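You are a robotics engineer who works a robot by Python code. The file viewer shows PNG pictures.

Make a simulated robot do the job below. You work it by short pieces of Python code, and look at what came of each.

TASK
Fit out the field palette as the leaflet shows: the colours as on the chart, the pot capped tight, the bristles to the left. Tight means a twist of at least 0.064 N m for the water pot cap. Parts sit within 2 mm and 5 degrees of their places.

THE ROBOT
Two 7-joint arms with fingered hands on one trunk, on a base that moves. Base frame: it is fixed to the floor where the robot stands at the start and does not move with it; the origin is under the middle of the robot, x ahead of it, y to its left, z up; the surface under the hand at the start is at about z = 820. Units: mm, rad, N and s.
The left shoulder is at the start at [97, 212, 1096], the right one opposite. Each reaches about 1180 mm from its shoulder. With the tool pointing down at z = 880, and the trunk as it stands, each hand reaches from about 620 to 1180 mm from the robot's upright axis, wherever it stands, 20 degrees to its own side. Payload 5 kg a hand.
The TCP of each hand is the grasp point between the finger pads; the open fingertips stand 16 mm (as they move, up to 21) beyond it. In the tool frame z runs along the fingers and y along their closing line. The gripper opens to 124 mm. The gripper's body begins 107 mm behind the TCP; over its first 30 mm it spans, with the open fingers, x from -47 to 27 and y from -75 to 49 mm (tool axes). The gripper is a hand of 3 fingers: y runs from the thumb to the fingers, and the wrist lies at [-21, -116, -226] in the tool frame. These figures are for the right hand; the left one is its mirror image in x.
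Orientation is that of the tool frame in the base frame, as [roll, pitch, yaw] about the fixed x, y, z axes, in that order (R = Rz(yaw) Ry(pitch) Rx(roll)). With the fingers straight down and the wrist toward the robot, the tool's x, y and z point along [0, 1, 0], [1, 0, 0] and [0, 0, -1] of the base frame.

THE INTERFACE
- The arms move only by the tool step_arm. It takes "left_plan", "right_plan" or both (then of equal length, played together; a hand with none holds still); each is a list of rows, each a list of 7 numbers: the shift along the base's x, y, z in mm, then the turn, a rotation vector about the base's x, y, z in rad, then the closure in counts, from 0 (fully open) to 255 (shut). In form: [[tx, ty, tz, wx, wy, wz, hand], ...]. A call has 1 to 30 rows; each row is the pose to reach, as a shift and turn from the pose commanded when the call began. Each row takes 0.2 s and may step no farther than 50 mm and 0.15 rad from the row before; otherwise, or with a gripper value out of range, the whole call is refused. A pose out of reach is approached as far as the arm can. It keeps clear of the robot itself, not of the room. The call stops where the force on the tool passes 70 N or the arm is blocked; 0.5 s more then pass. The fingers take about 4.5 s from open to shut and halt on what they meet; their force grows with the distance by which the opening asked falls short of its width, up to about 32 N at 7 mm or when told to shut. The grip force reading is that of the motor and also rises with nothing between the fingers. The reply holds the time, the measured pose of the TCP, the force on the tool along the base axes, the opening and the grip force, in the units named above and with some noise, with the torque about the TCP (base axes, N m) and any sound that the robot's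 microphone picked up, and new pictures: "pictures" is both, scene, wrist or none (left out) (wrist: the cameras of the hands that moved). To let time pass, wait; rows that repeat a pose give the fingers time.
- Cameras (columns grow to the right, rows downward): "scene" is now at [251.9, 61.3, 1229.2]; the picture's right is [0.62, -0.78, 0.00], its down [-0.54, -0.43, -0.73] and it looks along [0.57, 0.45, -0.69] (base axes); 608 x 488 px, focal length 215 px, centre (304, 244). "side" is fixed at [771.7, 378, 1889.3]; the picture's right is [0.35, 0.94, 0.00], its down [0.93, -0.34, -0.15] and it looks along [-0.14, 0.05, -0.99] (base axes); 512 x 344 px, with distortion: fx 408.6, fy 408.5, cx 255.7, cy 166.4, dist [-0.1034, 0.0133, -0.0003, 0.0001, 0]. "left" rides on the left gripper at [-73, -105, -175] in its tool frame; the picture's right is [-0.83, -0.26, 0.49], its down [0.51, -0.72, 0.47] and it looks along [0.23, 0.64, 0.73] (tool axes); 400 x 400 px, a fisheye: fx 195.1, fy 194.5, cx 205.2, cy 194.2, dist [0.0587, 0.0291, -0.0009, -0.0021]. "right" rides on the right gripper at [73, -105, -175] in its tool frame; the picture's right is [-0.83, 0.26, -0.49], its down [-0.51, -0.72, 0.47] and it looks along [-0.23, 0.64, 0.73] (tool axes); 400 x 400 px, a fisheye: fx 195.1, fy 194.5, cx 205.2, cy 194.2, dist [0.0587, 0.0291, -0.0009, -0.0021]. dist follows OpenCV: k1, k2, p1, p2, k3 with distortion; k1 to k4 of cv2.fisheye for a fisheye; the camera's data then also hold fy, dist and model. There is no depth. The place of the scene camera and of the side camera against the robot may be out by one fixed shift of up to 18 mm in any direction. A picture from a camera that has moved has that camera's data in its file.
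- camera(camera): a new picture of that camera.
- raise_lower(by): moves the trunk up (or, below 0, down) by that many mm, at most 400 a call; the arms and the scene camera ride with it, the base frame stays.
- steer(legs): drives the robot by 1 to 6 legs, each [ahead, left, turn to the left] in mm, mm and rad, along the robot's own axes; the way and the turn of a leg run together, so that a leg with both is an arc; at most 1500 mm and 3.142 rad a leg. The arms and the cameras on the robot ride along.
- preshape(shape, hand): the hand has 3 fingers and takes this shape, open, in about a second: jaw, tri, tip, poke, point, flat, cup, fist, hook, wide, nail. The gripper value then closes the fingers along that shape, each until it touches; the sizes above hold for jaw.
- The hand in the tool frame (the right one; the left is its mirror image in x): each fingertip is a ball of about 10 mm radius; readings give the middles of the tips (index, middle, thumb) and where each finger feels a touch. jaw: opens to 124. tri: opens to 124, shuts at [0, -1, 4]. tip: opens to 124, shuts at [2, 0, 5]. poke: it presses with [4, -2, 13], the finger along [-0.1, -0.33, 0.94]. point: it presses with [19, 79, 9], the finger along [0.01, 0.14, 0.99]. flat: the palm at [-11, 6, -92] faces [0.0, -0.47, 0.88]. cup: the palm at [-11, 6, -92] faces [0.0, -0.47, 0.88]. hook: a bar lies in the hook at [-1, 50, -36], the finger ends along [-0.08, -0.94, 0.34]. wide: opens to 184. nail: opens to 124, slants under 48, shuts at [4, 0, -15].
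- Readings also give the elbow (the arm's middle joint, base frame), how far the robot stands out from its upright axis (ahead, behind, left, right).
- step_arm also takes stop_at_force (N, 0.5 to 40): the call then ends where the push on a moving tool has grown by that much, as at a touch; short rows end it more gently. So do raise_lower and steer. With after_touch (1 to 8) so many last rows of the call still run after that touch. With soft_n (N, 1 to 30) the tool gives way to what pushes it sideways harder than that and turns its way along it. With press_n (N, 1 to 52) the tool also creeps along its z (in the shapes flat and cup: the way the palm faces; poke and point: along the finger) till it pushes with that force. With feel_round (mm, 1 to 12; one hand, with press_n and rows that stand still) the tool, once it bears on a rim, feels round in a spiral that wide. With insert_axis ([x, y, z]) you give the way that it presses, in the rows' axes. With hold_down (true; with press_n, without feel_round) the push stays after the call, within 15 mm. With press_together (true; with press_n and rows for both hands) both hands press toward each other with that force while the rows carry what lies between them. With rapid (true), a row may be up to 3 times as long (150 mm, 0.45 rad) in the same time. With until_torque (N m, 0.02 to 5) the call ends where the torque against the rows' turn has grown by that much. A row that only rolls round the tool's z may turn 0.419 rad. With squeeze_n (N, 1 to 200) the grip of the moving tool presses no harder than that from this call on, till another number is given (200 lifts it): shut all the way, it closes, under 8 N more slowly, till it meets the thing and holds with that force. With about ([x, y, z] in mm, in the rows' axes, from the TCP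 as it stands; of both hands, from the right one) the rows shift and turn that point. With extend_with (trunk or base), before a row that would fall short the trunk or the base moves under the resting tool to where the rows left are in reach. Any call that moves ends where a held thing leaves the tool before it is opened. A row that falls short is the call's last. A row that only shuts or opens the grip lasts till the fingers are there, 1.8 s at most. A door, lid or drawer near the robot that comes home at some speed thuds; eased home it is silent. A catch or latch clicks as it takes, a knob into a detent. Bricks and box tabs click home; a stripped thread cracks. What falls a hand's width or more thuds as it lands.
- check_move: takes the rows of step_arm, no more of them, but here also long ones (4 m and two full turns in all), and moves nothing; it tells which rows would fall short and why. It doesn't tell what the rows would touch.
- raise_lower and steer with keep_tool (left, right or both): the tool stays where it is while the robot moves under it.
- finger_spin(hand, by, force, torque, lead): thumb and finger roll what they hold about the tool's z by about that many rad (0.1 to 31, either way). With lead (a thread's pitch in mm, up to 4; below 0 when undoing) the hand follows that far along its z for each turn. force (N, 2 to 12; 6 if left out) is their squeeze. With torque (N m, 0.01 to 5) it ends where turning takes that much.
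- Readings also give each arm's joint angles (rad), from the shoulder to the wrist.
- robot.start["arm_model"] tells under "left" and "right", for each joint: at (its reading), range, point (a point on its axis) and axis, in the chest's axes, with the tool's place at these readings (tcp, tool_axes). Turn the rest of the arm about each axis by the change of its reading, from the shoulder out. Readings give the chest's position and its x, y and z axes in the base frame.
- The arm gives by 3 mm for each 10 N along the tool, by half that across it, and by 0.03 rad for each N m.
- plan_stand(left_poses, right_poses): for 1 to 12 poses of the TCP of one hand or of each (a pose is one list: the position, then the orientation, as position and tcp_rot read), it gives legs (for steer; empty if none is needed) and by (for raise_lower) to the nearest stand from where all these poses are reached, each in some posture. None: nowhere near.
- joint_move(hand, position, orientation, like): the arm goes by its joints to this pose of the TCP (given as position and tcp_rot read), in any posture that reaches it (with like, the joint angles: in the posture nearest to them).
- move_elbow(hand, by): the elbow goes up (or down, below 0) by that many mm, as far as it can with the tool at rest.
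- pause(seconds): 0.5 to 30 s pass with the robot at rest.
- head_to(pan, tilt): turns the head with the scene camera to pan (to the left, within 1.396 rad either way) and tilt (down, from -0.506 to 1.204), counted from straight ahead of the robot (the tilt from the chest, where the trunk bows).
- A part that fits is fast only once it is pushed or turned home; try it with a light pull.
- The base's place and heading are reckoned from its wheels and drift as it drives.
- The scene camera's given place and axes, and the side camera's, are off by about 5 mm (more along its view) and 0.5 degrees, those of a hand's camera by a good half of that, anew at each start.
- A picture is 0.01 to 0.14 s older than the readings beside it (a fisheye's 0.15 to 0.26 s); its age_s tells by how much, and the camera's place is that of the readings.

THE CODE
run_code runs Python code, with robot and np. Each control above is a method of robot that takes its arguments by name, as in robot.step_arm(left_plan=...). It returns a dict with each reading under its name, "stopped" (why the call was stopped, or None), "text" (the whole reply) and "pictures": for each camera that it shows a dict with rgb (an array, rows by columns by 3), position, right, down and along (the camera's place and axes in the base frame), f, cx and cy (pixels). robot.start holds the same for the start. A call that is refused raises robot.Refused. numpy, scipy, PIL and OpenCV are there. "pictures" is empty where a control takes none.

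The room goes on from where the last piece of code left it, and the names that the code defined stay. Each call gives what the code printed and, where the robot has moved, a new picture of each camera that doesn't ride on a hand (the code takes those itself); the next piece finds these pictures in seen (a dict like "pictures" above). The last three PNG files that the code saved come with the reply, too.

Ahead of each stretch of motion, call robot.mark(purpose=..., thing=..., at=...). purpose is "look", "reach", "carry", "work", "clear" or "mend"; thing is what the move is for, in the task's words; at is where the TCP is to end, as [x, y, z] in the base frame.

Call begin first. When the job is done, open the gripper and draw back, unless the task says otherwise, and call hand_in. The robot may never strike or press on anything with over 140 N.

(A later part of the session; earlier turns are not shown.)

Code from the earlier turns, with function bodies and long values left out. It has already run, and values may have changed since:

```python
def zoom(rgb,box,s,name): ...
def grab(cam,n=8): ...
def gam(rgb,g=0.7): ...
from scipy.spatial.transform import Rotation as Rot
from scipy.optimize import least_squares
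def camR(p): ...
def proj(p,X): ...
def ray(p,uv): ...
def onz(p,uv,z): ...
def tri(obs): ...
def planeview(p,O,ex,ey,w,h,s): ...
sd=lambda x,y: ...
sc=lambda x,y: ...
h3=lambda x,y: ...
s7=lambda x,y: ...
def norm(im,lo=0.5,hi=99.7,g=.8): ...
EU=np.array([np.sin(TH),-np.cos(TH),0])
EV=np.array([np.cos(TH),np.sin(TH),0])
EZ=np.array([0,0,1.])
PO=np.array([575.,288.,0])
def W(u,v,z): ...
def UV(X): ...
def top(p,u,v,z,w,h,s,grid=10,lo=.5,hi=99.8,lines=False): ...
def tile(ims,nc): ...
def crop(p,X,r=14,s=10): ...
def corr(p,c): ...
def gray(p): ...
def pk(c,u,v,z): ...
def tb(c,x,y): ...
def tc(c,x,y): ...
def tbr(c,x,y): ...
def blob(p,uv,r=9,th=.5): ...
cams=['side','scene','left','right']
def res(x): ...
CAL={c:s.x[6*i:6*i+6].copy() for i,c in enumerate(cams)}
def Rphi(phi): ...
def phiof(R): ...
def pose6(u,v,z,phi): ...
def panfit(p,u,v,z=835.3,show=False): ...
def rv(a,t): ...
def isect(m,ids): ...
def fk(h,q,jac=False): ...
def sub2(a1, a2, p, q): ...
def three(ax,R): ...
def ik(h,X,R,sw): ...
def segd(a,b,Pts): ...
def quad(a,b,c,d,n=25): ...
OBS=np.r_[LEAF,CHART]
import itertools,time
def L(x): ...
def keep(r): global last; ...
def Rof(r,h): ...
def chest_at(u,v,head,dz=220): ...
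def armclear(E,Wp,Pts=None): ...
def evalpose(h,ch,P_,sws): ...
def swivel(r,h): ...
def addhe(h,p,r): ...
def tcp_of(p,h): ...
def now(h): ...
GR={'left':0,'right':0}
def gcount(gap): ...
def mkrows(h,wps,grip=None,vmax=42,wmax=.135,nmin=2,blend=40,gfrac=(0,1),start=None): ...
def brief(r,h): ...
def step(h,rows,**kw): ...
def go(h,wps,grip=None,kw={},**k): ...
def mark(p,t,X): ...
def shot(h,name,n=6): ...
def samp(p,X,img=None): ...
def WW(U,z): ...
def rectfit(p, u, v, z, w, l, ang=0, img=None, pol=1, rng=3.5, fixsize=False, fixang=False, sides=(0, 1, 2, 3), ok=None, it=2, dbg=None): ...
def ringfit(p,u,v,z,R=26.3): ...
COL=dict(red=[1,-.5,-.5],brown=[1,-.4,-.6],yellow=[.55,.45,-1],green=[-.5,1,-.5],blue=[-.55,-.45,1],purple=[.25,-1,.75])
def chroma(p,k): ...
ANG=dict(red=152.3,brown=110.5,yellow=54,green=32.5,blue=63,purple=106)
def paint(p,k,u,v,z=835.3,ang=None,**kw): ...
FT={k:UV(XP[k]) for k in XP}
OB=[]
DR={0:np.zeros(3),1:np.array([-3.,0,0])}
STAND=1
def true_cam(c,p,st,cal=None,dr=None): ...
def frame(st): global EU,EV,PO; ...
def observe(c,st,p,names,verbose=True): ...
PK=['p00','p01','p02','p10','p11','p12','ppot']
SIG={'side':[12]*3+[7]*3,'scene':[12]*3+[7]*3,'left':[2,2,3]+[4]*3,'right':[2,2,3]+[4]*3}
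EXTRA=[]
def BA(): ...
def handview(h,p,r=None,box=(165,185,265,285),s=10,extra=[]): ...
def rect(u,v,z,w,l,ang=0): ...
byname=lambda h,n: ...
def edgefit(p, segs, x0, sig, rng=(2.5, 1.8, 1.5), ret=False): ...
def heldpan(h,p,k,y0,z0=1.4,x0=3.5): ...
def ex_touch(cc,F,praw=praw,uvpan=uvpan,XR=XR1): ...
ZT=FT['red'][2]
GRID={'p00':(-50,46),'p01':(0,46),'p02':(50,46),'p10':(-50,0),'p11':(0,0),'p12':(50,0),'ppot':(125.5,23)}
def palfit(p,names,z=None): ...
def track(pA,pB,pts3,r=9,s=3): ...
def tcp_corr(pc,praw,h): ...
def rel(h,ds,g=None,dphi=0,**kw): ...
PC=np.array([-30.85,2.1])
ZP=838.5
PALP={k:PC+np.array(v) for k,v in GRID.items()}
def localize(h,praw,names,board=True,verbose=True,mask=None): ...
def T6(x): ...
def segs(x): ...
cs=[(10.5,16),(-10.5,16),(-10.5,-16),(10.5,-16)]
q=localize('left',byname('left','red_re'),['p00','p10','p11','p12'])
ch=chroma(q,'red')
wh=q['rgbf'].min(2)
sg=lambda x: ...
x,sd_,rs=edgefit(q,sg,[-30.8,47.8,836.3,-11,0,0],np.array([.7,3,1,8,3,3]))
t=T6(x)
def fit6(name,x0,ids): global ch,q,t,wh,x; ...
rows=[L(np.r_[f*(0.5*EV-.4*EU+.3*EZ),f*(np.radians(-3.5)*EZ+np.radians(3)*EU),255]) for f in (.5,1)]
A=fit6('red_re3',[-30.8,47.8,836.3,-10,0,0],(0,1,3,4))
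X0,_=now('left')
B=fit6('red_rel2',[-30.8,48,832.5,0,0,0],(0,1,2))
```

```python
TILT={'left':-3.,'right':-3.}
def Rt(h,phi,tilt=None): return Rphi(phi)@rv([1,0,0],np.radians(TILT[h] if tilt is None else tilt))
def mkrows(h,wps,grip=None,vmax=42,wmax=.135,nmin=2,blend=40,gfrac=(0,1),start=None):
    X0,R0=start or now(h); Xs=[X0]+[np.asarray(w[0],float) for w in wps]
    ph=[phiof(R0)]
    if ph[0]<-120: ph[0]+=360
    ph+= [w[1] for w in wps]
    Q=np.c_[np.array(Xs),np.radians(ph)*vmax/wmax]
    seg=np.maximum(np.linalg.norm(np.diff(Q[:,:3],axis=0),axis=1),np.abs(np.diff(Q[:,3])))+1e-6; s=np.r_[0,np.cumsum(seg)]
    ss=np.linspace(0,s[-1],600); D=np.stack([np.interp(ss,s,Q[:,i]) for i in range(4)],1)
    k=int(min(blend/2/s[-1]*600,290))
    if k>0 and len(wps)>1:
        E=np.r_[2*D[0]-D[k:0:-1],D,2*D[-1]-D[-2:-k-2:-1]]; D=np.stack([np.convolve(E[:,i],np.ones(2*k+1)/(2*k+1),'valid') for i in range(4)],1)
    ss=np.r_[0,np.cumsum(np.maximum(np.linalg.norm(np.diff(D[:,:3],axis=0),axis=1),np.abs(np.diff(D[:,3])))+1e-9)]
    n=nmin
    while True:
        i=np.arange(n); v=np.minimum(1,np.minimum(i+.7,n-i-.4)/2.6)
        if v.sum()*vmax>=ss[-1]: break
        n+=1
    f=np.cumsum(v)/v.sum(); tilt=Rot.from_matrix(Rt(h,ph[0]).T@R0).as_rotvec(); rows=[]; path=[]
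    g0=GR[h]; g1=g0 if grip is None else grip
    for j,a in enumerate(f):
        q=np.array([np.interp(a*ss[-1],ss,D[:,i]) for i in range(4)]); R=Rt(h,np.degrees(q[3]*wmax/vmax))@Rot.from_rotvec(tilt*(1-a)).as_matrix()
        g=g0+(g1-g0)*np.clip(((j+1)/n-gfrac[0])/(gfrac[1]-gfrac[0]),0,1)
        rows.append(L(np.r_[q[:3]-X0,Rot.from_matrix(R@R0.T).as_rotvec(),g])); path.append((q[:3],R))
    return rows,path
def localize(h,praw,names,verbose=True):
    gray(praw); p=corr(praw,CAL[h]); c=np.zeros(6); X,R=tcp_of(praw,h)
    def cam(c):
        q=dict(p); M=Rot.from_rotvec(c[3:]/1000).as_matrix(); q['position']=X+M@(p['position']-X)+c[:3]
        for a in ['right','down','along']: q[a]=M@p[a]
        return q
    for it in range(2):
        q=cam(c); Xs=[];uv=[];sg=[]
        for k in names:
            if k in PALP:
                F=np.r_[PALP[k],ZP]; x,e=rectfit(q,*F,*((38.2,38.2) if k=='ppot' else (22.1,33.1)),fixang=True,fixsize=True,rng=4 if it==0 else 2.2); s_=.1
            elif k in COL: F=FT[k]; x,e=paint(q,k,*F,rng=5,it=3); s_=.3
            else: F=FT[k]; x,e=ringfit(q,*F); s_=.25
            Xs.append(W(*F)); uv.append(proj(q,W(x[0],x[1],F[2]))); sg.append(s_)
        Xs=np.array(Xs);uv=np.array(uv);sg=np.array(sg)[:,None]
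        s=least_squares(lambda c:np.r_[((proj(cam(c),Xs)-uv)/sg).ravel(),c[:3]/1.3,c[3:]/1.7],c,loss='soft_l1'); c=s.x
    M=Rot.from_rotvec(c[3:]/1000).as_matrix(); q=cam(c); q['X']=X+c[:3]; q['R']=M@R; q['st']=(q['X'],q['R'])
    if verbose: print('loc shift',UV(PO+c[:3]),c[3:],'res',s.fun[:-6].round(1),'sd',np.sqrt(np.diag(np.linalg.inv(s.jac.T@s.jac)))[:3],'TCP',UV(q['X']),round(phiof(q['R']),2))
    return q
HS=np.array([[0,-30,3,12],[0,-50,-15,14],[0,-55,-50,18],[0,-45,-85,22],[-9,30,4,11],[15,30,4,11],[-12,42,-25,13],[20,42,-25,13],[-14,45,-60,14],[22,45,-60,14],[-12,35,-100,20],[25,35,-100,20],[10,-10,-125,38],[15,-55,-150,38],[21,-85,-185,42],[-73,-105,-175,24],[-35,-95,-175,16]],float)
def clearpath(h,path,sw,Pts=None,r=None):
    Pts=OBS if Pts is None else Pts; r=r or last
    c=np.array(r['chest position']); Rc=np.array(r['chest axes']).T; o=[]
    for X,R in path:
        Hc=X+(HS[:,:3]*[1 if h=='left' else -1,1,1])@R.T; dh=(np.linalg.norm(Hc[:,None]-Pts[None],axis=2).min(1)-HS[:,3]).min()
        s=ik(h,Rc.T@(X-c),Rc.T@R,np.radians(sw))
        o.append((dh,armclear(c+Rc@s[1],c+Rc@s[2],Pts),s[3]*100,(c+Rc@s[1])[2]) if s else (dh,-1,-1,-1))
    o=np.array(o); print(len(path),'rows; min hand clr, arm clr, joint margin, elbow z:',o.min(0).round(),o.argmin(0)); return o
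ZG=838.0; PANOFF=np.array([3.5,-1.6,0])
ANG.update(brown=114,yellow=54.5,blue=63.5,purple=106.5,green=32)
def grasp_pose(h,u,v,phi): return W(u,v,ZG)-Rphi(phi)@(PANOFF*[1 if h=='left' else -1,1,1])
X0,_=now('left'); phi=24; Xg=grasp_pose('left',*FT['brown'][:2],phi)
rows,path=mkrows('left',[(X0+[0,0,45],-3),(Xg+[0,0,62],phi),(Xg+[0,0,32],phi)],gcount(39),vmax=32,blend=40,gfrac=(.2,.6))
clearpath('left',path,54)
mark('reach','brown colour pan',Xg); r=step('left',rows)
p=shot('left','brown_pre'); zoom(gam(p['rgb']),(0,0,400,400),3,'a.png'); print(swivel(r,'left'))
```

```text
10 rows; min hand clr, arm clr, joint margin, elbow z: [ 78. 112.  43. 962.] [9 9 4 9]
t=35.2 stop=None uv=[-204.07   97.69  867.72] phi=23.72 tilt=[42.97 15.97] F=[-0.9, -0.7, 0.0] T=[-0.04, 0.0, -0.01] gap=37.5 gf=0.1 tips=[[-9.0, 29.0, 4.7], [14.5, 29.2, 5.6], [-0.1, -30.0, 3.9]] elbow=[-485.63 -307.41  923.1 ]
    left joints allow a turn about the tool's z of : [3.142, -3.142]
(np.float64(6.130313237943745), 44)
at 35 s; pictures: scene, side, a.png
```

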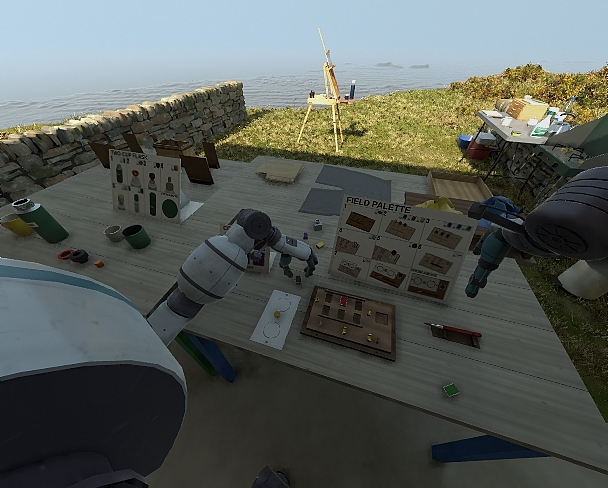

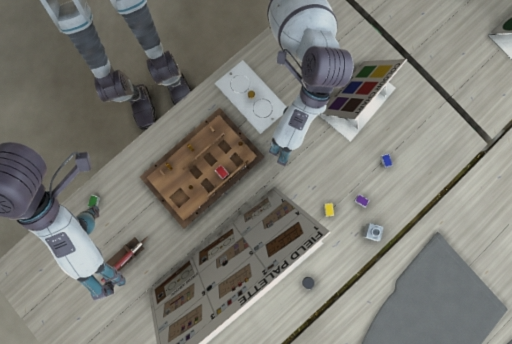

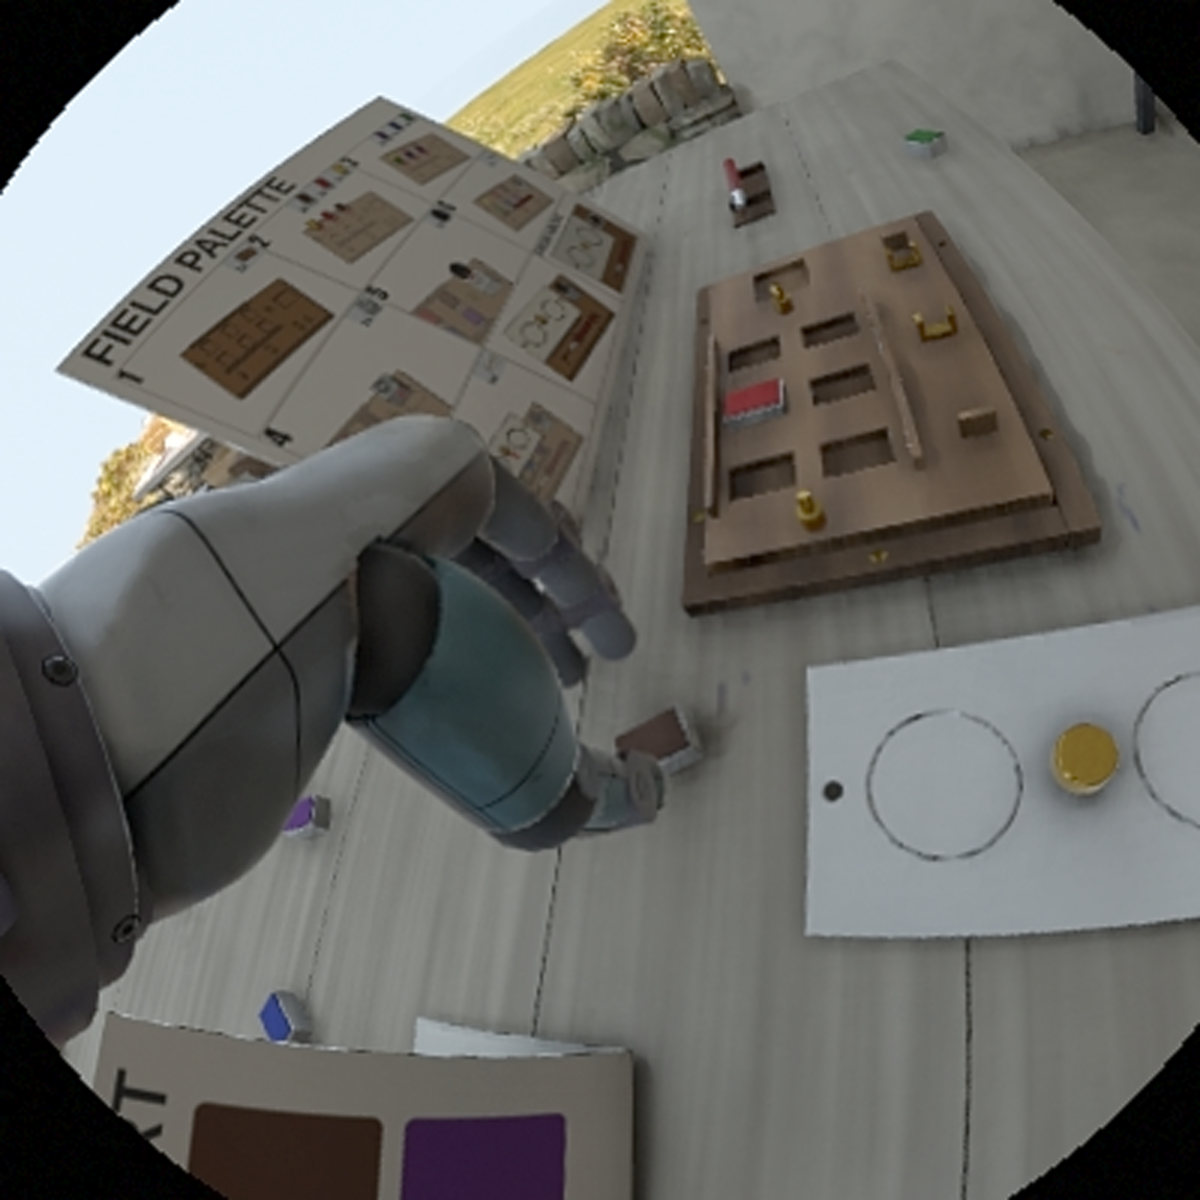

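```python
from scipy.sparse import lil_matrix
NZ={}
def noisy(q,c,X):
    q=dict(q); M=Rot.from_rotvec(c[3:]/1000).as_matrix(); q['position']=X+M@(q['position']-X)+c[:3]
    for a in ['right','down','along']: q[a]=M@q[a]
    return q
def BA():
    global ZP,ZT,PC,PALP
    frame(None); ks=sorted({o[3] for o in OB if sum(b[3]==o[3] for b in OB)>1}); sts=[s for s in DR if s]; n0=24+3*len(sts); n1=n0+3*len(ks)
    groups={}
    for o in OB:
        if o[3] in ks: groups.setdefault(id(o[2]),[]).append(o)
    G=[(g[0][0],g[0][1],{a:b for a,b in g[0][2].items() if a not in('rgb','rgbf','g')},[ks.index(o[3]) for o in g],np.array([o[4] for o in g]),np.array([o[5] for o in g]),i) for i,g in groups.items()]
    def un(x):
        cc=dict(zip(cams,x[:24].reshape(4,6))); dr={0:np.zeros(3),**dict(zip(sts,x[24:n0].reshape(-1,3)))}; F=x[n0:n1].reshape(-1,3); return cc,dr,F,x[n1:].reshape(-1,6)
    cache={}
    def f(x):
        cc,dr,F,nz=un(x); X=PO+F[:,:1]*EU+F[:,1:2]*EV+F[:,2:]*EZ
        r=[cc[c]/SIG[c] for c in cams]+[x[24:n0]/10]
        for j,(c,st,p,ix,uv,sg,i) in enumerate(G):
            key=(j,np.r_[cc[c],dr[st],nz[j],X[ix].ravel()].tobytes())
            if key not in cache:
                q=true_cam(c,p,st,cc[c],dr[st]); q=noisy(q,nz[j],q['position']+q['along']*200*(c in('left','right')))
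                cache[key]=np.r_[((proj(q,X[ix])-uv)/sg[:,None]).ravel(),nz[j]/(.02 if c=='side' else np.array([.8,.8,1,1.5,1.5,1.5]))]
            r.append(cache[key])
        for e in EXTRA: r.append(np.atleast_1d(e(cc,dict(zip(ks,F)))))
        return np.concatenate(r)
    s=least_squares(f,np.r_[np.concatenate([CAL[c] for c in cams]),np.concatenate([DR[s] for s in sts]),np.concatenate([FT[k] for k in ks]),np.concatenate([NZ.get(g[6],np.zeros(6)) for g in G])],loss='soft_l1',max_nfev=40,xtol=1e-6,ftol=1e-5)
    sd_=np.sqrt(np.diag(np.linalg.inv(s.jac.T@s.jac))); cc,dr,F,nz=un(s.x)
    for i,c in enumerate(cams): CAL[c]=cc[c].copy(); print(c,CAL[c],sd_[6*i:6*i+6])
    DR.update(dr); print('drift',DR,'rms',np.sqrt(np.mean(s.fun**2)))
    for j,g in enumerate(G): NZ[g[6]]=nz[j].copy()
    print('noise rms',np.sqrt((nz[[g[0] in('left','right') for g in G]]**2).mean(0)))
    for i,k in enumerate(ks): FT[k]=F[i].copy()
    print({k:FT[k].round(1).tolist() for k in ks if k[0] not in 'LC'})
    ZP=FT['p11'][2]; ZT=FT['red'][2]; PALP={k:FT[k][:2] for k in PK}; PC=FT['p11'][:2]
    frame(STAND)
def ex_grid(cc,F):
    o=F['p11'][:2]; d=F['p12'][:2]-F['p10'][:2]; d=d/np.linalg.norm(d); n=np.array([-d[1],d[0]])
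    return np.concatenate([(F[k][:2]-o-GRID[k][0]*d-GRID[k][1]*n)/.07 for k in PK[:6]])
def ex_touch(cc,F,praw=byname('left','red_over'),uvpan=uvpan):
    q=corr(praw,cc['left']); X,R=tcp_of(praw,'left'); o=R.T@(q['position']-X); d=R.T@ray(q,uvpan); P_=o+d*(0.6-o[2])/d[2]
    return np.array([(P_[1]+2.6)/.4,(P_[0]-3.7)/1.])
EXTRA[:]=EXTRA[:3]+[ex_touch,ex_grid]
for n in ['red_rim','red_in2','red_rel2']: observe('left',1,byname('left',n),['p00','p10','p11','p12','yellow'],False)
observe('left',1,byname('left','brown_pre'),['p00','p10','p11','p12','p02','ppot','ringF','blue'])
OB[:]=[o for o in OB if np.isfinite(o[4]).all()]
t0=time.time(); BA(); print(time.time()-t0)
q=localize('left',byname('left','red_rel'),['p00','p10','p11','p12']); print('tip depth',q['X'][2]-ZP)
q=localize('left',byname('left','brown_pre'),['p00','p10','p11','p12','p02','ringF','blue'])
x,e=paint(q,'brown',*FT['brown'],sides=(0,2,3),fixsize=False); print(x,e)
def paint2(q,k,u,v,z,ang,sides=(0,1,2,3)): return rectfit(q,u,v,z,29.7,18.9,ang,chroma(q,k),-1,fixsize=True,sides=sides,rng=4,it=3)
x,e=paint2(q,'brown',*FT['brown'],114,(0,2,3)); print(x,e)
handview('left',q,extra=[(rect(x[0],x[1],ZT,32,21,x[2]),'cyan')]).save('a.png')
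```

```text
left 1 p00 [-81.94  47.84  -0.    22.34  33.39] 0.16
left 1 p10 [-82.45   2.26  -0.    22.1   32.38] 0.22
left 1 p11 [-32.74   2.2    0.    21.87  32.18] 0.22
left 1 p12 [17.06  2.05 -0.   21.89 32.1 ] 0.32
left 1 p02 [17.64 47.88 -0.   21.87 32.27] 0.2
left 1 ppot [95.02 24.98  0.   31.6  38.19] 0.27
left 1 ringF [-226.89  -11.88   25.77] 0.12
left 1 blue [-370.84  312.94   65.01   26.19   18.98] 0.14
side [-3.74  7.76  5.59  2.94 -6.06  3.12] [5.5  3.86 1.91 3.47 5.05 2.34]
scene [14.41  0.39 -5.32 -2.53  4.15 -0.23] [2.41 2.28 1.73 3.47 3.84 2.34]
left [ 0.65 -0.92  2.12  0.86  0.59 -0.86] [0.67 0.58 1.36 1.56 1.84 1.66]
right [-0.21 -0.24  0.83 -2.34 -1.15  0.54] [1.3  1.43 1.73 3.27 2.86 2.46]
drift {0: array([0., 0., 0.]), 1: array([-1.28, -0.28, -0.74])} rms 0.6180579297855536
noise rms [0.64 0.49 1.08 0.45 0.43 0.96]
{'blue': [-371.7, 313.5, 835.1], 'brown': [-205.4, 97.6, 835.0], 'ferr': [275.0, 48.2, 842.1], 'green': [272.5, -121.2, 835.0], 'holeF': [-226.4, 26.8, 823.5], 'holeN': [-227.7, -143.7, 823.9], 'knob': [-227.0, -58.1, 841.6], 'p00': [-81.1, 46.3, 838.8], 'p01': [-31.1, 46.2, 838.8], 'p02': [18.9, 46.2, 838.8], 'p10': [-81.2, 0.3, 838.7], 'p11': [-31.2, 0.2, 838.8], 'p12': [18.9, 0.1, 838.8], 'pottop': [-214.1, 420.0, 864.6], 'ppot': [93.9, 23.2, 838.9], 'purple': [-250.5, 344.2, 835.1], 'red': [-397.7, -61.1, 835.0], 'red2': [-326.2, -65.1, 835.0], 'ringF': [-226.6, -12.9, 823.3], 'ringN': [-227.5, -104.9, 823.1], 'yellow': [-171.1, 303.5, 835.0]}
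3.962416410446167
loc shift [-0.1   0.08 -0.99] [-0.2   0.06  0.73] res [ 0.3  0.1 -0.4  0.1  0.5 -0.4 -0.5  0.3] sd [0.12 0.1  0.28] TCP [-28.55  41.94 854.94] -0.03
tip depth 16.169474181406372
loc shift [ 0.24 -0.02  2.83] [ 0.04 -0.22 -0.83] res [ 0.5  1.5  1.6 -0.4  0.5 -0.8 -1.3 -0.2 -0.6  0.5 -2.2 -0.  -0.8 -0.8] sd [0.26 0.24 0.33] TCP [-202.9    96.74  870.55] 23.54
[-205.28   97.04  114.44   29.23   18.5 ] 0.14120404915252305
[-205.55   97.14  114.01   29.7    18.9 ] 0.14630851995352856
at 35 s; pictures: a.png
```

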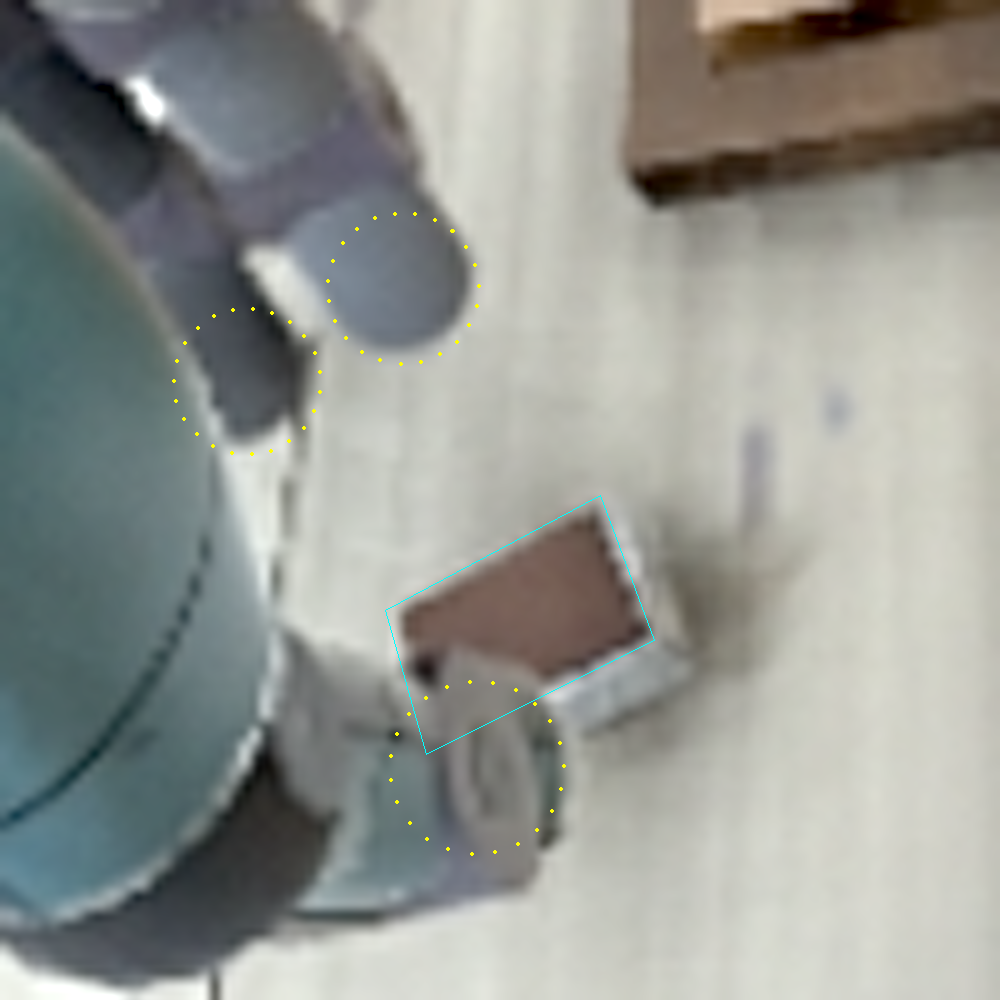

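```python
ZG=838.2; PANOFF=np.array([3.5,-1.8,0]); phi=24.2; bx=(-205.4,97.1)
Xg=grasp_pose('left',*bx,phi)
r=go('left',[(Xg+[0,0,16],phi),(Xg,phi)],vmax=14,start=q['st'])
shot('left','brown_low'); q=localize('left',byname('left','brown_low'),['p00','p10','p11','p12','ringF'])
x,e=paint2(q,'brown',*FT['brown'],114); print(x,e); o=Rphi(phi).T@(W(x[0],x[1],ZT)-q['X']); print('pan top in tool',o)
handview('left',q,extra=[(rect(x[0],x[1],ZT,32,21,x[2]),'cyan'),(rect(x[0],x[1],ZT-15,32,21,x[2]),'lime')]).save('a.png')
```

```text
t=36.5 stop=None uv=[-202.16   97.32  839.36] phi=24.56 tilt=[46.13 29.56] F=[-0.7, 0.6, 2.6] T=[0.07, 0.07, 0.0] gap=37.7 gf=0.0 tips=[[-9.0, 29.0, 4.7], [14.5, 29.2, 5.6], [-0.1, -30.0, 3.9]] elbow=[-481.41 -326.79  910.8 ]
    left_touch : [None, None, [-4.7, -34.6, 15.6]]
    left joints allow a turn about the tool's z of : [3.142, -3.142]
loc shift [ 0.2  -0.35  0.16] [-2.73 -0.12 -4.32] res [ 0.9  0.5  0.3  0.3 -1.1 -0.2  0.2 -1.3 -2.  -0. ] sd [0.38 0.28 0.58] TCP [-201.96   96.97  839.52] 24.32
[-204.89   97.21  113.65   29.7    18.9 ] 0.1565590079363215
pan top in tool [ 1.42 -2.58  4.49]
at 36 s; pictures: scene, side, a.png
```

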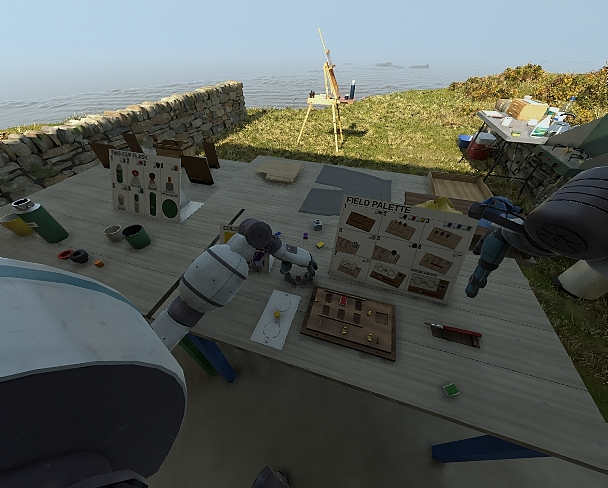

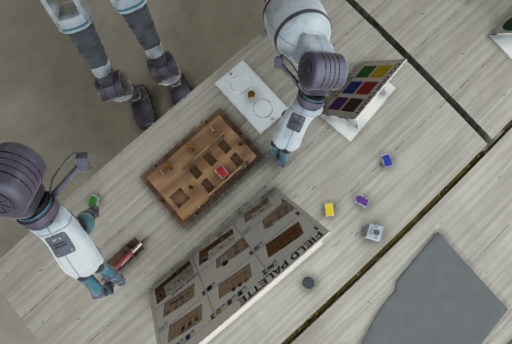

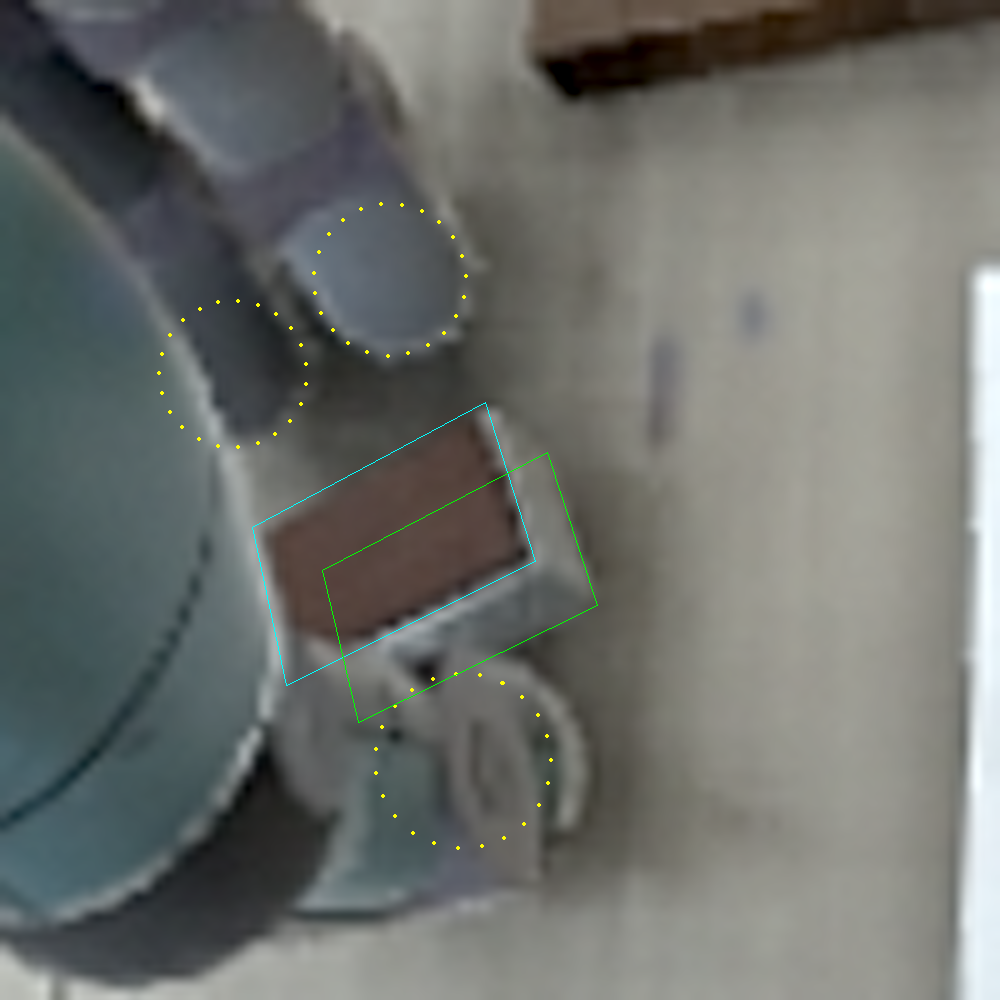

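```python
D=Rphi(phi)@[-1.8,-.5,0]+[0,0,2.0]
r=step('left',[L(np.r_[D,0,0,np.radians(-.5),GR['left']+8]),L(np.r_[D,0,0,np.radians(-.5),255])],squeeze_n=6)
shot('left','brown_grip'); q=localize('left',byname('left','brown_grip'),['p00','p10','p11','p12','ringF'])
def heldpan(h,q,k,z0=3.6,y0=-2.3,x0=3.5,zs=.7,ids=(0,1,2,3,4)):
    X=q['X']; R=q['R']@rv([1,0,0],np.radians(-TILT[h])); m=1 if h=='left' else -1; ch=chroma(q,k); wh=q['rgbf'].min(2)
    def T(x):
        Rm=Rot.from_euler('xz',x[3:5],degrees=True).as_matrix()
        return lambda a,b,c: X+R@((x[:3]+Rm@np.array([a,b,c]))*[m,1,1])
    def segs(x):
        t=T(x); H=x[5]
        S=[(t(-14.8,-7,0),t(-14.8,8,0),t(0,0,0),ch,-1),(t(-13,9.4,0),t(9,9.4,0),t(0,0,0),ch,-1),
           (t(-15.8,-8,H),t(-15.8,8,H),t(-16,0,5),wh,-1),(t(-15.8,10.3,3),t(-15.8,10.3,13),t(-16,0,7),wh,-1),(t(-15.8,-10.3,3),t(-15.8,-10.3,13),t(-16,0,7),wh,-1)]
        return [S[i] for i in ids]
    x,sd_,rs=edgefit(q,segs,[x0,y0,z0,0,0,14.6],np.array([2,.8,zs,3,3,.5])); print('held',x,sd_,rs); t=T(x)
    cs=[(15.8,10.3),(-15.8,10.3),(-15.8,-10.3),(15.8,-10.3)]
    return x,t,[([t(a,b,0) for a,b in cs],'cyan'),([t(a,b,x[5]) for a,b in cs],'lime')]
x,t,ex_=heldpan('left',q,'brown',q['X'][2]-ZT)
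handview('left',q,box=(185,215,235,265),s=16,extra=ex_).save('a.png')
```

```text
t=38.5 stop=None uv=[-201.96   94.77  839.13] phi=24.02 tilt=[46.78 28.95] F=[0.6, 1.0, 0.1] T=[0.02, 0.0, -0.02] gap=15.4 gf=6.1 tips=[[-9.1, 16.8, 5.3], [14.9, 19.0, 5.4], [0.5, -19.6, 4.5]] elbow=[-481.41 -326.79  910.8 ]
    left_touch : [[-9.0, 9.6, 5.0], [15.4, 9.8, 4.4], [0.1, -11.4, 4.0]]
    left joints allow a turn about the tool's z of : [3.142, -3.142]
loc shift [ 0.49 -0.47 -0.88] [-0.43 -0.12 -2.34] res [-0.3  0.8  1.3 -0.   0.   0.1 -0.  -0.8 -1.7 -0.6] sd [0.38 0.3  0.41] TCP [-201.48   94.3   838.25] 23.88
held [ 4.21 -0.46  2.67 -0.31  1.19 14.91] [0.36 0.71 0.94 2.18 0.58 0.41] [0.01, -0.03, -0.05, 0.13, 0.04]
at 39 s; pictures: scene, side, a.png
```

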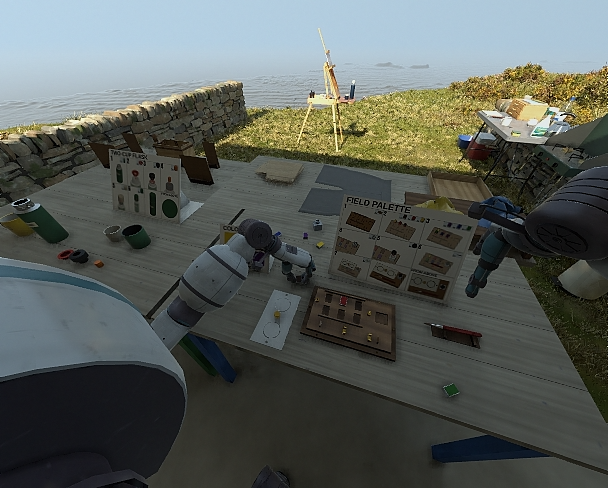

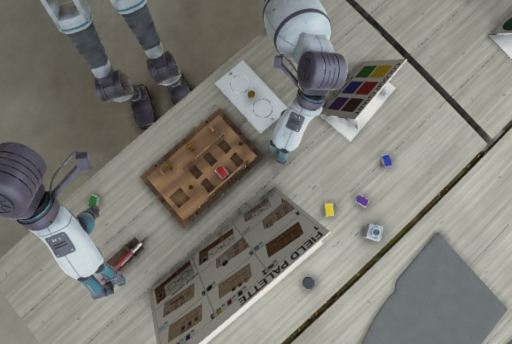

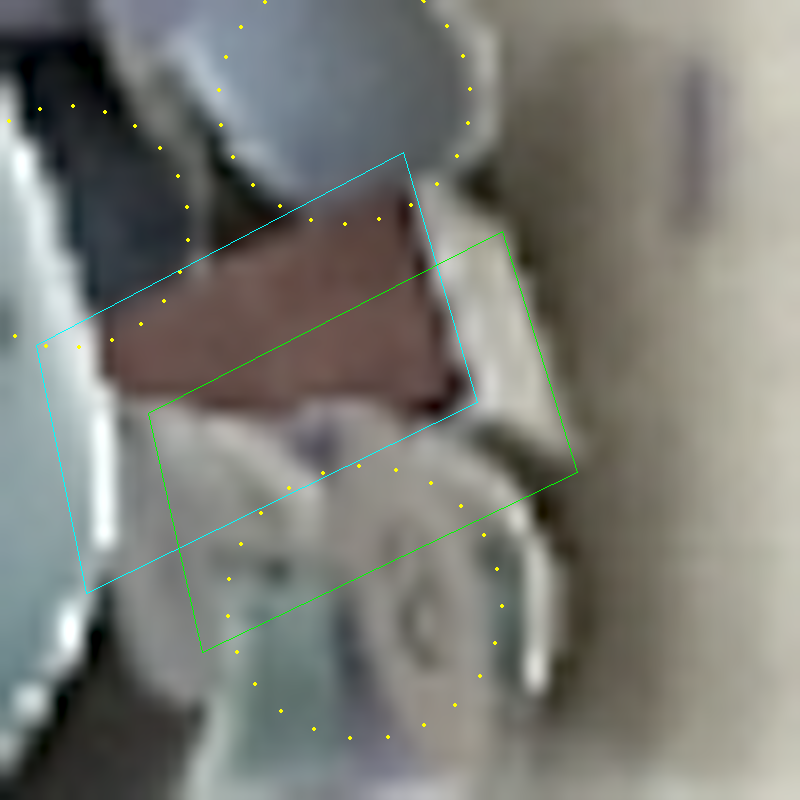

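```python
def relmotion(h,na,nb,pts3,qa=None):
    A=byname(h,na);B=byname(h,nb); pA=qa or corr(A,CAL[h]); pB=corr(B,CAL[h]); XA=pA['X'] if 'X' in pA else tcp_of(A,h)[0]; X,R=tcp_of(B,h)
    o=track(pA,pB,pts3); Xs=np.array([a[0] for a in o]); uv=np.array([a[1] for a in o])
    s=least_squares(lambda c:np.r_[(proj(noisy(pB,c,X),Xs)-uv).ravel()/.15,c/3],np.zeros(6),loss='cauchy')
    q=noisy(pB,s.x,X); q['X']=X+s.x[:3]; q['R']=Rot.from_rotvec(s.x[3:]/1000).as_matrix()@R; q['st']=(q['X'],q['R'])
    print(len(o),'moved',UV(PO+q['X']-XA),'TCP',UV(q['X']),s.x[3:],'sd',np.sqrt(np.diag(np.linalg.inv(s.jac.T@s.jac)))[:3]); return q
P3=[(PC[0]+a+sx*11,PC[1]+b+sy*16.5,ZP) for a,b in [(-50,46),(-50,0),(0,0),(50,0)] for sx in (-1,1) for sy in (-1,1)]+[(-126,-73,ZP),(-126,75,ZP),(-140,-88,830),(-140,90,830),(140,-88,830),(-175,35,823),(-278,36,823),(-226.4,26.8,823),(-227,-58,841.6),(-338,180,972),(-329,100,822),(-340,210,823),(-372,313,835),(272,-121,835),(-101,313,1085),(275,48,842)]
qa=localize('left',byname('left','brown_pre'),['p00','p10','p11','p12','p02','ringF','blue'])
qb=relmotion('left','brown_pre','brown_low',P3,qa); qc=relmotion('left','brown_low','brown_grip',P3,qb)
x,t,ex_=heldpan('left',qc,'brown',qc['X'][2]-ZT,y0=-.65)
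```

```text
loc shift [ 0.24 -0.02  2.83] [ 0.04 -0.22 -0.83] res [ 0.5  1.5  1.6 -0.4  0.5 -0.8 -1.3 -0.2 -0.6  0.5 -2.2 -0.  -0.8 -0.8] sd [0.26 0.24 0.33] TCP [-202.86   96.64  870.42] 23.54
30 moved [  0.72   0.28 -31.03] TCP [-202.14   96.92  839.38] [-4.07  2.35 -3.25] sd [0.09 0.09 0.15]
32 moved [ 0.52 -2.77 -1.06] TCP [-201.63   94.15  838.32] [-0.72 -0.72 -0.31] sd [0.09 0.09 0.14]
held [ 4.33 -0.18  3.   -0.1   1.25 14.93] [0.27 0.52 0.68 2.13 0.57 0.41] [0.01, -0.02, -0.05, 0.13, 0.03]
at 39 s; pictures: none, as the robot has not moved
```

```python
import inspect
STALE={id(byname('left',n)) for n in ['red_pre','red_low2','red_over','brown_pre']}
def BA():
    global ZP,ZT,PC,PALP
    frame(None); ks=sorted({o[3] for o in OB if sum(b[3]==o[3] for b in OB)>1}); sts=[s for s in DR if s]; n0=24+3*len(sts); n1=n0+3*len(ks)
    groups={}
    for o in OB:
        if o[3] in ks and np.isfinite(o[4]).all(): groups.setdefault(id(o[2]),[]).append(o)
    G=[(g[0][0],g[0][1],{a:b for a,b in g[0][2].items() if a not in('rgb','rgbf','g')},[ks.index(o[3]) for o in g],np.array([o[4] for o in g]),np.array([o[5] for o in g]),i) for i,g in groups.items()]
    def un(x):
        cc=dict(zip(cams,x[:24].reshape(4,6))); dr={0:np.zeros(3),**dict(zip(sts,x[24:n0].reshape(-1,3)))}; F=x[n0:n1].reshape(-1,3); return cc,dr,F,x[n1:].reshape(-1,6)
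    cache={}
    def f(x):
        cc,dr,F,nz=un(x); X=PO+F[:,:1]*EU+F[:,1:2]*EV+F[:,2:]*EZ
        r=[cc[c]/SIG[c] for c in cams]+[x[24:n0]/10]
        for j,(c,st,p,ix,uv,sg,i) in enumerate(G):
            key=(j,np.r_[cc[c],dr[st],nz[j],X[ix].ravel()].tobytes())
            if key not in cache:
                q=true_cam(c,p,st,cc[c],dr[st]); q=noisy(q,nz[j],q['position']+q['along']*200*(c in('left','right')))
                cache[key]=np.r_[((proj(q,X[ix])-uv)/sg[:,None]).ravel(),nz[j]/(.02 if c=='side' else np.array([.6,.6,.6,1.3,1.3,1.3])*(4 if i in STALE else 1))]
            r.append(cache[key])
        for e in EXTRA: r.append(np.atleast_1d(e(cc,dict(zip(ks,F)))))
        return np.concatenate(r)
    s=least_squares(f,np.r_[np.concatenate([CAL[c] for c in cams]),np.concatenate([DR[s] for s in sts]),np.concatenate([FT[k] for k in ks]),np.concatenate([NZ.get(g[6],np.zeros(6)) for g in G])],loss='soft_l1',max_nfev=40,xtol=1e-6,ftol=1e-5)
    sd_=np.sqrt(np.diag(np.linalg.inv(s.jac.T@s.jac))); cc,dr,F,nz=un(s.x)
    for i,c in enumerate(cams):
        CAL[c]=cc[c].copy()
        if i>1: print(c,CAL[c],sd_[6*i:6*i+6])
    DR.update(dr); print('drift',DR,'rms',np.sqrt(np.mean(s.fun**2)))
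    for j,g in enumerate(G): NZ[g[6]]=nz[j].copy()
    for i,k in enumerate(ks): FT[k]=F[i].copy()
    print({k:FT[k].round(1).tolist() for k in ks if k[0] not in 'LC'})
    ZP=FT['p11'][2]; ZT=FT['red'][2]; PALP={k:FT[k][:2] for k in PK}; PC=FT['p11'][:2]
    frame(STAND)
observe('left',1,byname('left','brown_grip'),['p00','p10','p11','p12','ringF'],False); BA()
_mk=mkrows
def mkrows(h,wps,grip=None,tail=True,**k):
    rows,path=_mk(h,wps,grip,**k)
    if tail and len(rows)>1:
        a,b=np.array(rows[-2]),np.array(rows[-1]); m=b-(b-a)*min(.12,.5/max(np.linalg.norm((b-a)[:3]),1e-3)); m[6]=b[6]; rows=rows[:-1]+[L(m),L(b)]
    return rows,path
X0,_=now('left'); HO=np.array([4.3,-.4,17.9]); pph=-1.2
Xp=W(*PALP['p02'],ZP+7)-Rphi(pph)@HO
mark('carry','brown colour pan',Xp-[0,0,8])
rows,path=mkrows('left',[(X0+[0,0,55],24),(Xp+[0,0,34],pph),(Xp,pph)],vmax=32,blend=44); clearpath('left',path,42)
r=step('left',rows)
fr=[robot.camera(camera='left')['pictures']['left'] for i in range(4)]; print([(f['age_s'],f['position'].tolist()) for f in fr])
shot('left','brown_over'); q=localize('left',byname('left','brown_over'),['p00','p10','p11','p12'])
x,t,ex_=heldpan('left',q,'brown',3.0,-.5); print(UV(t(0,0,x[5])),PALP['p02'],ZP)
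handview('left',q,box=(185,215,235,265),s=16,extra=ex_+[(rect(*PALP['p02'],ZP,22,33),'red')]).save('a.png')
zoom(gam(q['rgb']),(100,100,400,400),3,'b.png')
```

```text
left [ 0.9  -0.86  2.31  1.32  0.94 -0.3 ] [0.67 0.6  1.38 1.64 1.77 1.65]
right [ 0.03 -0.3   0.49 -3.01 -0.71  0.86] [1.26 1.43 1.69 3.4  2.8  2.46]
drift {0: array([0., 0., 0.]), 1: array([-1.15, -0.16, -1.05])} rms 0.6134861439867193
{'blue': [-371.1, 313.6, 835.4], 'brown': [-205.2, 97.5, 835.3], 'ferr': [275.2, 47.9, 842.5], 'green': [272.7, -121.6, 835.4], 'holeF': [-226.2, 26.7, 823.9], 'holeN': [-227.6, -143.7, 824.2], 'knob': [-226.9, -58.2, 841.9], 'p00': [-80.8, 46.2, 839.2], 'p01': [-30.8, 46.1, 839.1], 'p02': [19.1, 46.0, 839.1], 'p10': [-81.0, 0.2, 839.1], 'p11': [-31.0, 0.1, 839.2], 'p12': [19.1, -0.0, 839.1], 'pottop': [-213.6, 419.8, 865.1], 'ppot': [94.2, 23.0, 839.3], 'purple': [-250.0, 344.0, 835.4], 'red': [-397.6, -61.0, 835.4], 'red2': [-326.0, -65.2, 835.4], 'ringF': [-226.5, -13.1, 823.6], 'ringN': [-227.3, -104.9, 823.4], 'yellow': [-170.6, 303.4, 835.4]}
12 rows; min hand clr, arm clr, joint margin, elbow z: [ 72. 100.  44. 910.] [0 0 4 0]
t=41.5 stop=None uv=[ 21.95  41.16 865.01] phi=-1.03 tilt=[55.04 -3.59] F=[0.7, -0.2, -0.7] T=[-0.02, -0.02, -0.02] gap=15.3 gf=5.9 tips=[[-9.1, 16.8, 5.3], [14.9, 19.0, 5.4], [0.5, -19.6, 4.5]] elbow=[-377.68 -234.17  898.8 ]
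    left_touch : [[-8.9, 10.1, 4.3], [15.1, 10.8, 4.2], [-0.5, -10.6, 4.2]]
    left joints allow a turn about the tool's z of : [3.142, -2.793]
[(0.216, [513.3, 363.4, 1033.2]), (0.216, [513.3, 363.4, 1033.2]), (0.216, [513.3, 363.4, 1033.2]), (0.216, [513.3, 363.4, 1033.2])]
loc shift [-1.61 -1.12 -0.85] [ 0.47 -0.2  -2.3 ] res [-0.8 -0.1 -0.  -0.3  0.7  0.7  0.2 -0.2] sd [0.11 0.09 0.25] TCP [ 20.34  40.03 864.16] -1.16
held [ 4.13 -0.46  2.89  0.46  0.98 14.78] [0.25 0.46 0.61 2.18 0.64 0.37] [0.11, -0.01, -0.03, -0.15, -0.05]
[ 19.88  44.14 846.47] [19.14 46.  ] 839.1590313558393
at 42 s; pictures: scene, side, a.png, b.png
```

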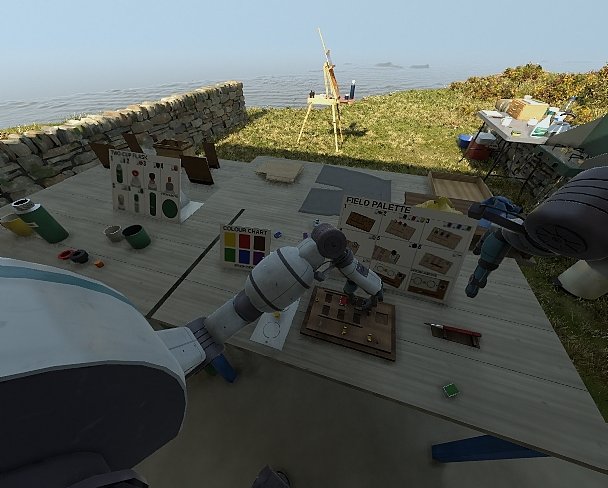

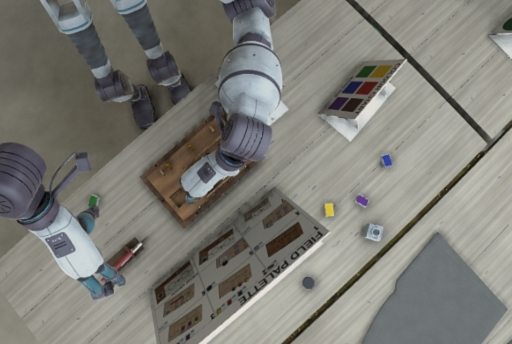

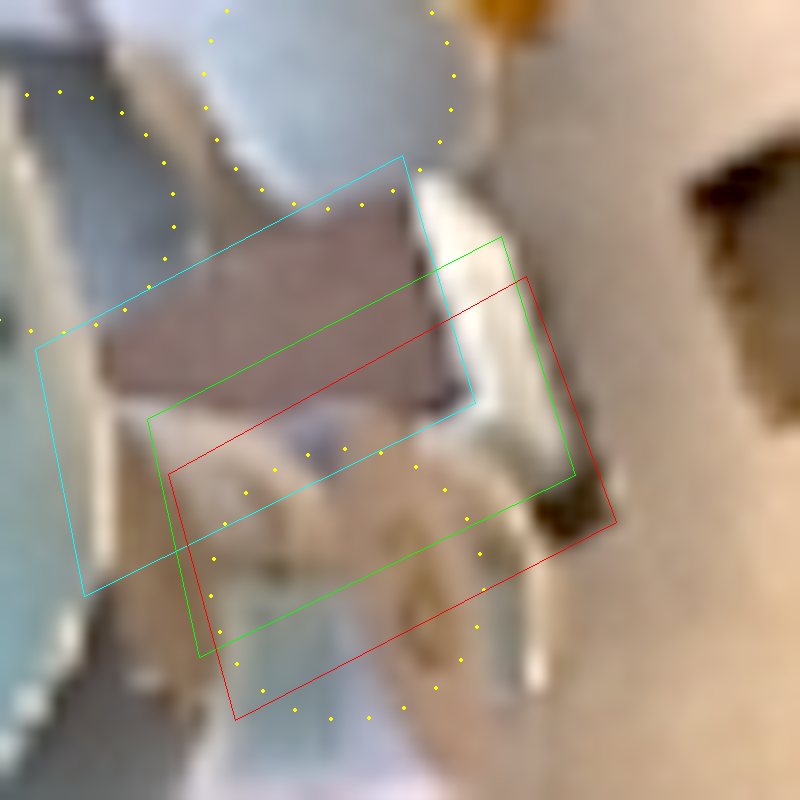

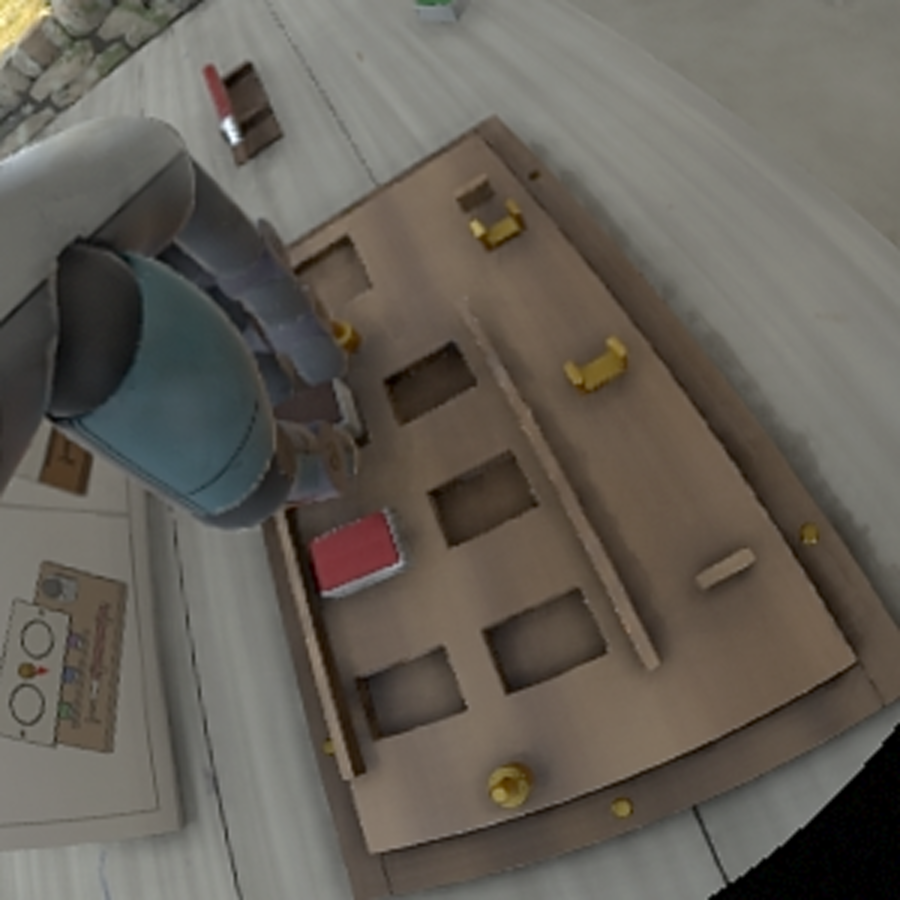

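```python
def insert(h,du,dv,dz,dphi=0,f=4):
    zs=[-dz*.3,-dz*.6,-dz+1]+[-dz+1-1.3*i for i in range(1,7)]; fs=[.6,1]+[1]*7
    return step(h,[L(np.r_[a*(du*EU+dv*EV)+z*EZ,0,0,np.radians(dphi)*a,GR[h]]) for a,z in zip(fs,zs)],stop_at_force=f)
r=insert('left',-.85,1.7,7.3)
shot('left','brown_in'); q=localize('left',byname('left','brown_in'),['p00','p10','p11','p12'])
x,t,ex_=heldpan('left',q,'brown',3.0,-.5); print(UV(t(0,0,x[5])),PALP['p02'],ZP)
handview('left',q,box=(185,215,235,265),s=16,extra=ex_+[(rect(*PALP['p02'],ZP,22,33),'red')]).save('a.png')
```

```text
t=43.4 stop=stopped in row 7 (left hand): the force on the tool changed by as much as was asked; the commanded pose now lies on the row's line, as far along as the tool got uv=[ 19.99  44.65 855.21] phi=-1.16 tilt=[55.02 -3.22] F=[0.4, -0.9, 1.0] T=[0.04, -0.02, 0.02] gap=15.8 gf=5.9 tips=[[-9.1, 16.8, 5.3], [14.9, 19.0, 5.4], [-0.2, -18.7, 3.9]] elbow=[-377.58 -231.74  899.6 ]
    left_touch : [[-9.2, 9.9, 4.7], [14.9, 10.3, 3.8], [0.9, -11.8, 5.6]]
    left joints allow a turn about the tool's z of : [2.967, -2.793]
    stopped in row 7 (left hand) : the force on the tool changed by as much as was asked; the commanded pose now lies on the row's line, as far along as the tool got
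loc shift [-1.27 -2.05  1.76] [ 0.59 -0.16  0.86] res [-1.1  0.5  0.4 -1.2  1.3  0.1 -0.5  0.3] sd [0.12 0.09 0.27] TCP [ 18.72  42.6  856.97] -1.12
held [ 3.99 -0.15  2.82  2.47 -0.61 14.7 ] [0.26 0.52 0.64 2.8  0.73 0.37] [0.14, 0.05, -0.02, -0.22, 0.09]
[ 18.05  46.57 839.46] [19.14 46.  ] 839.1590313558393
at 43 s; pictures: scene, side, a.png
```

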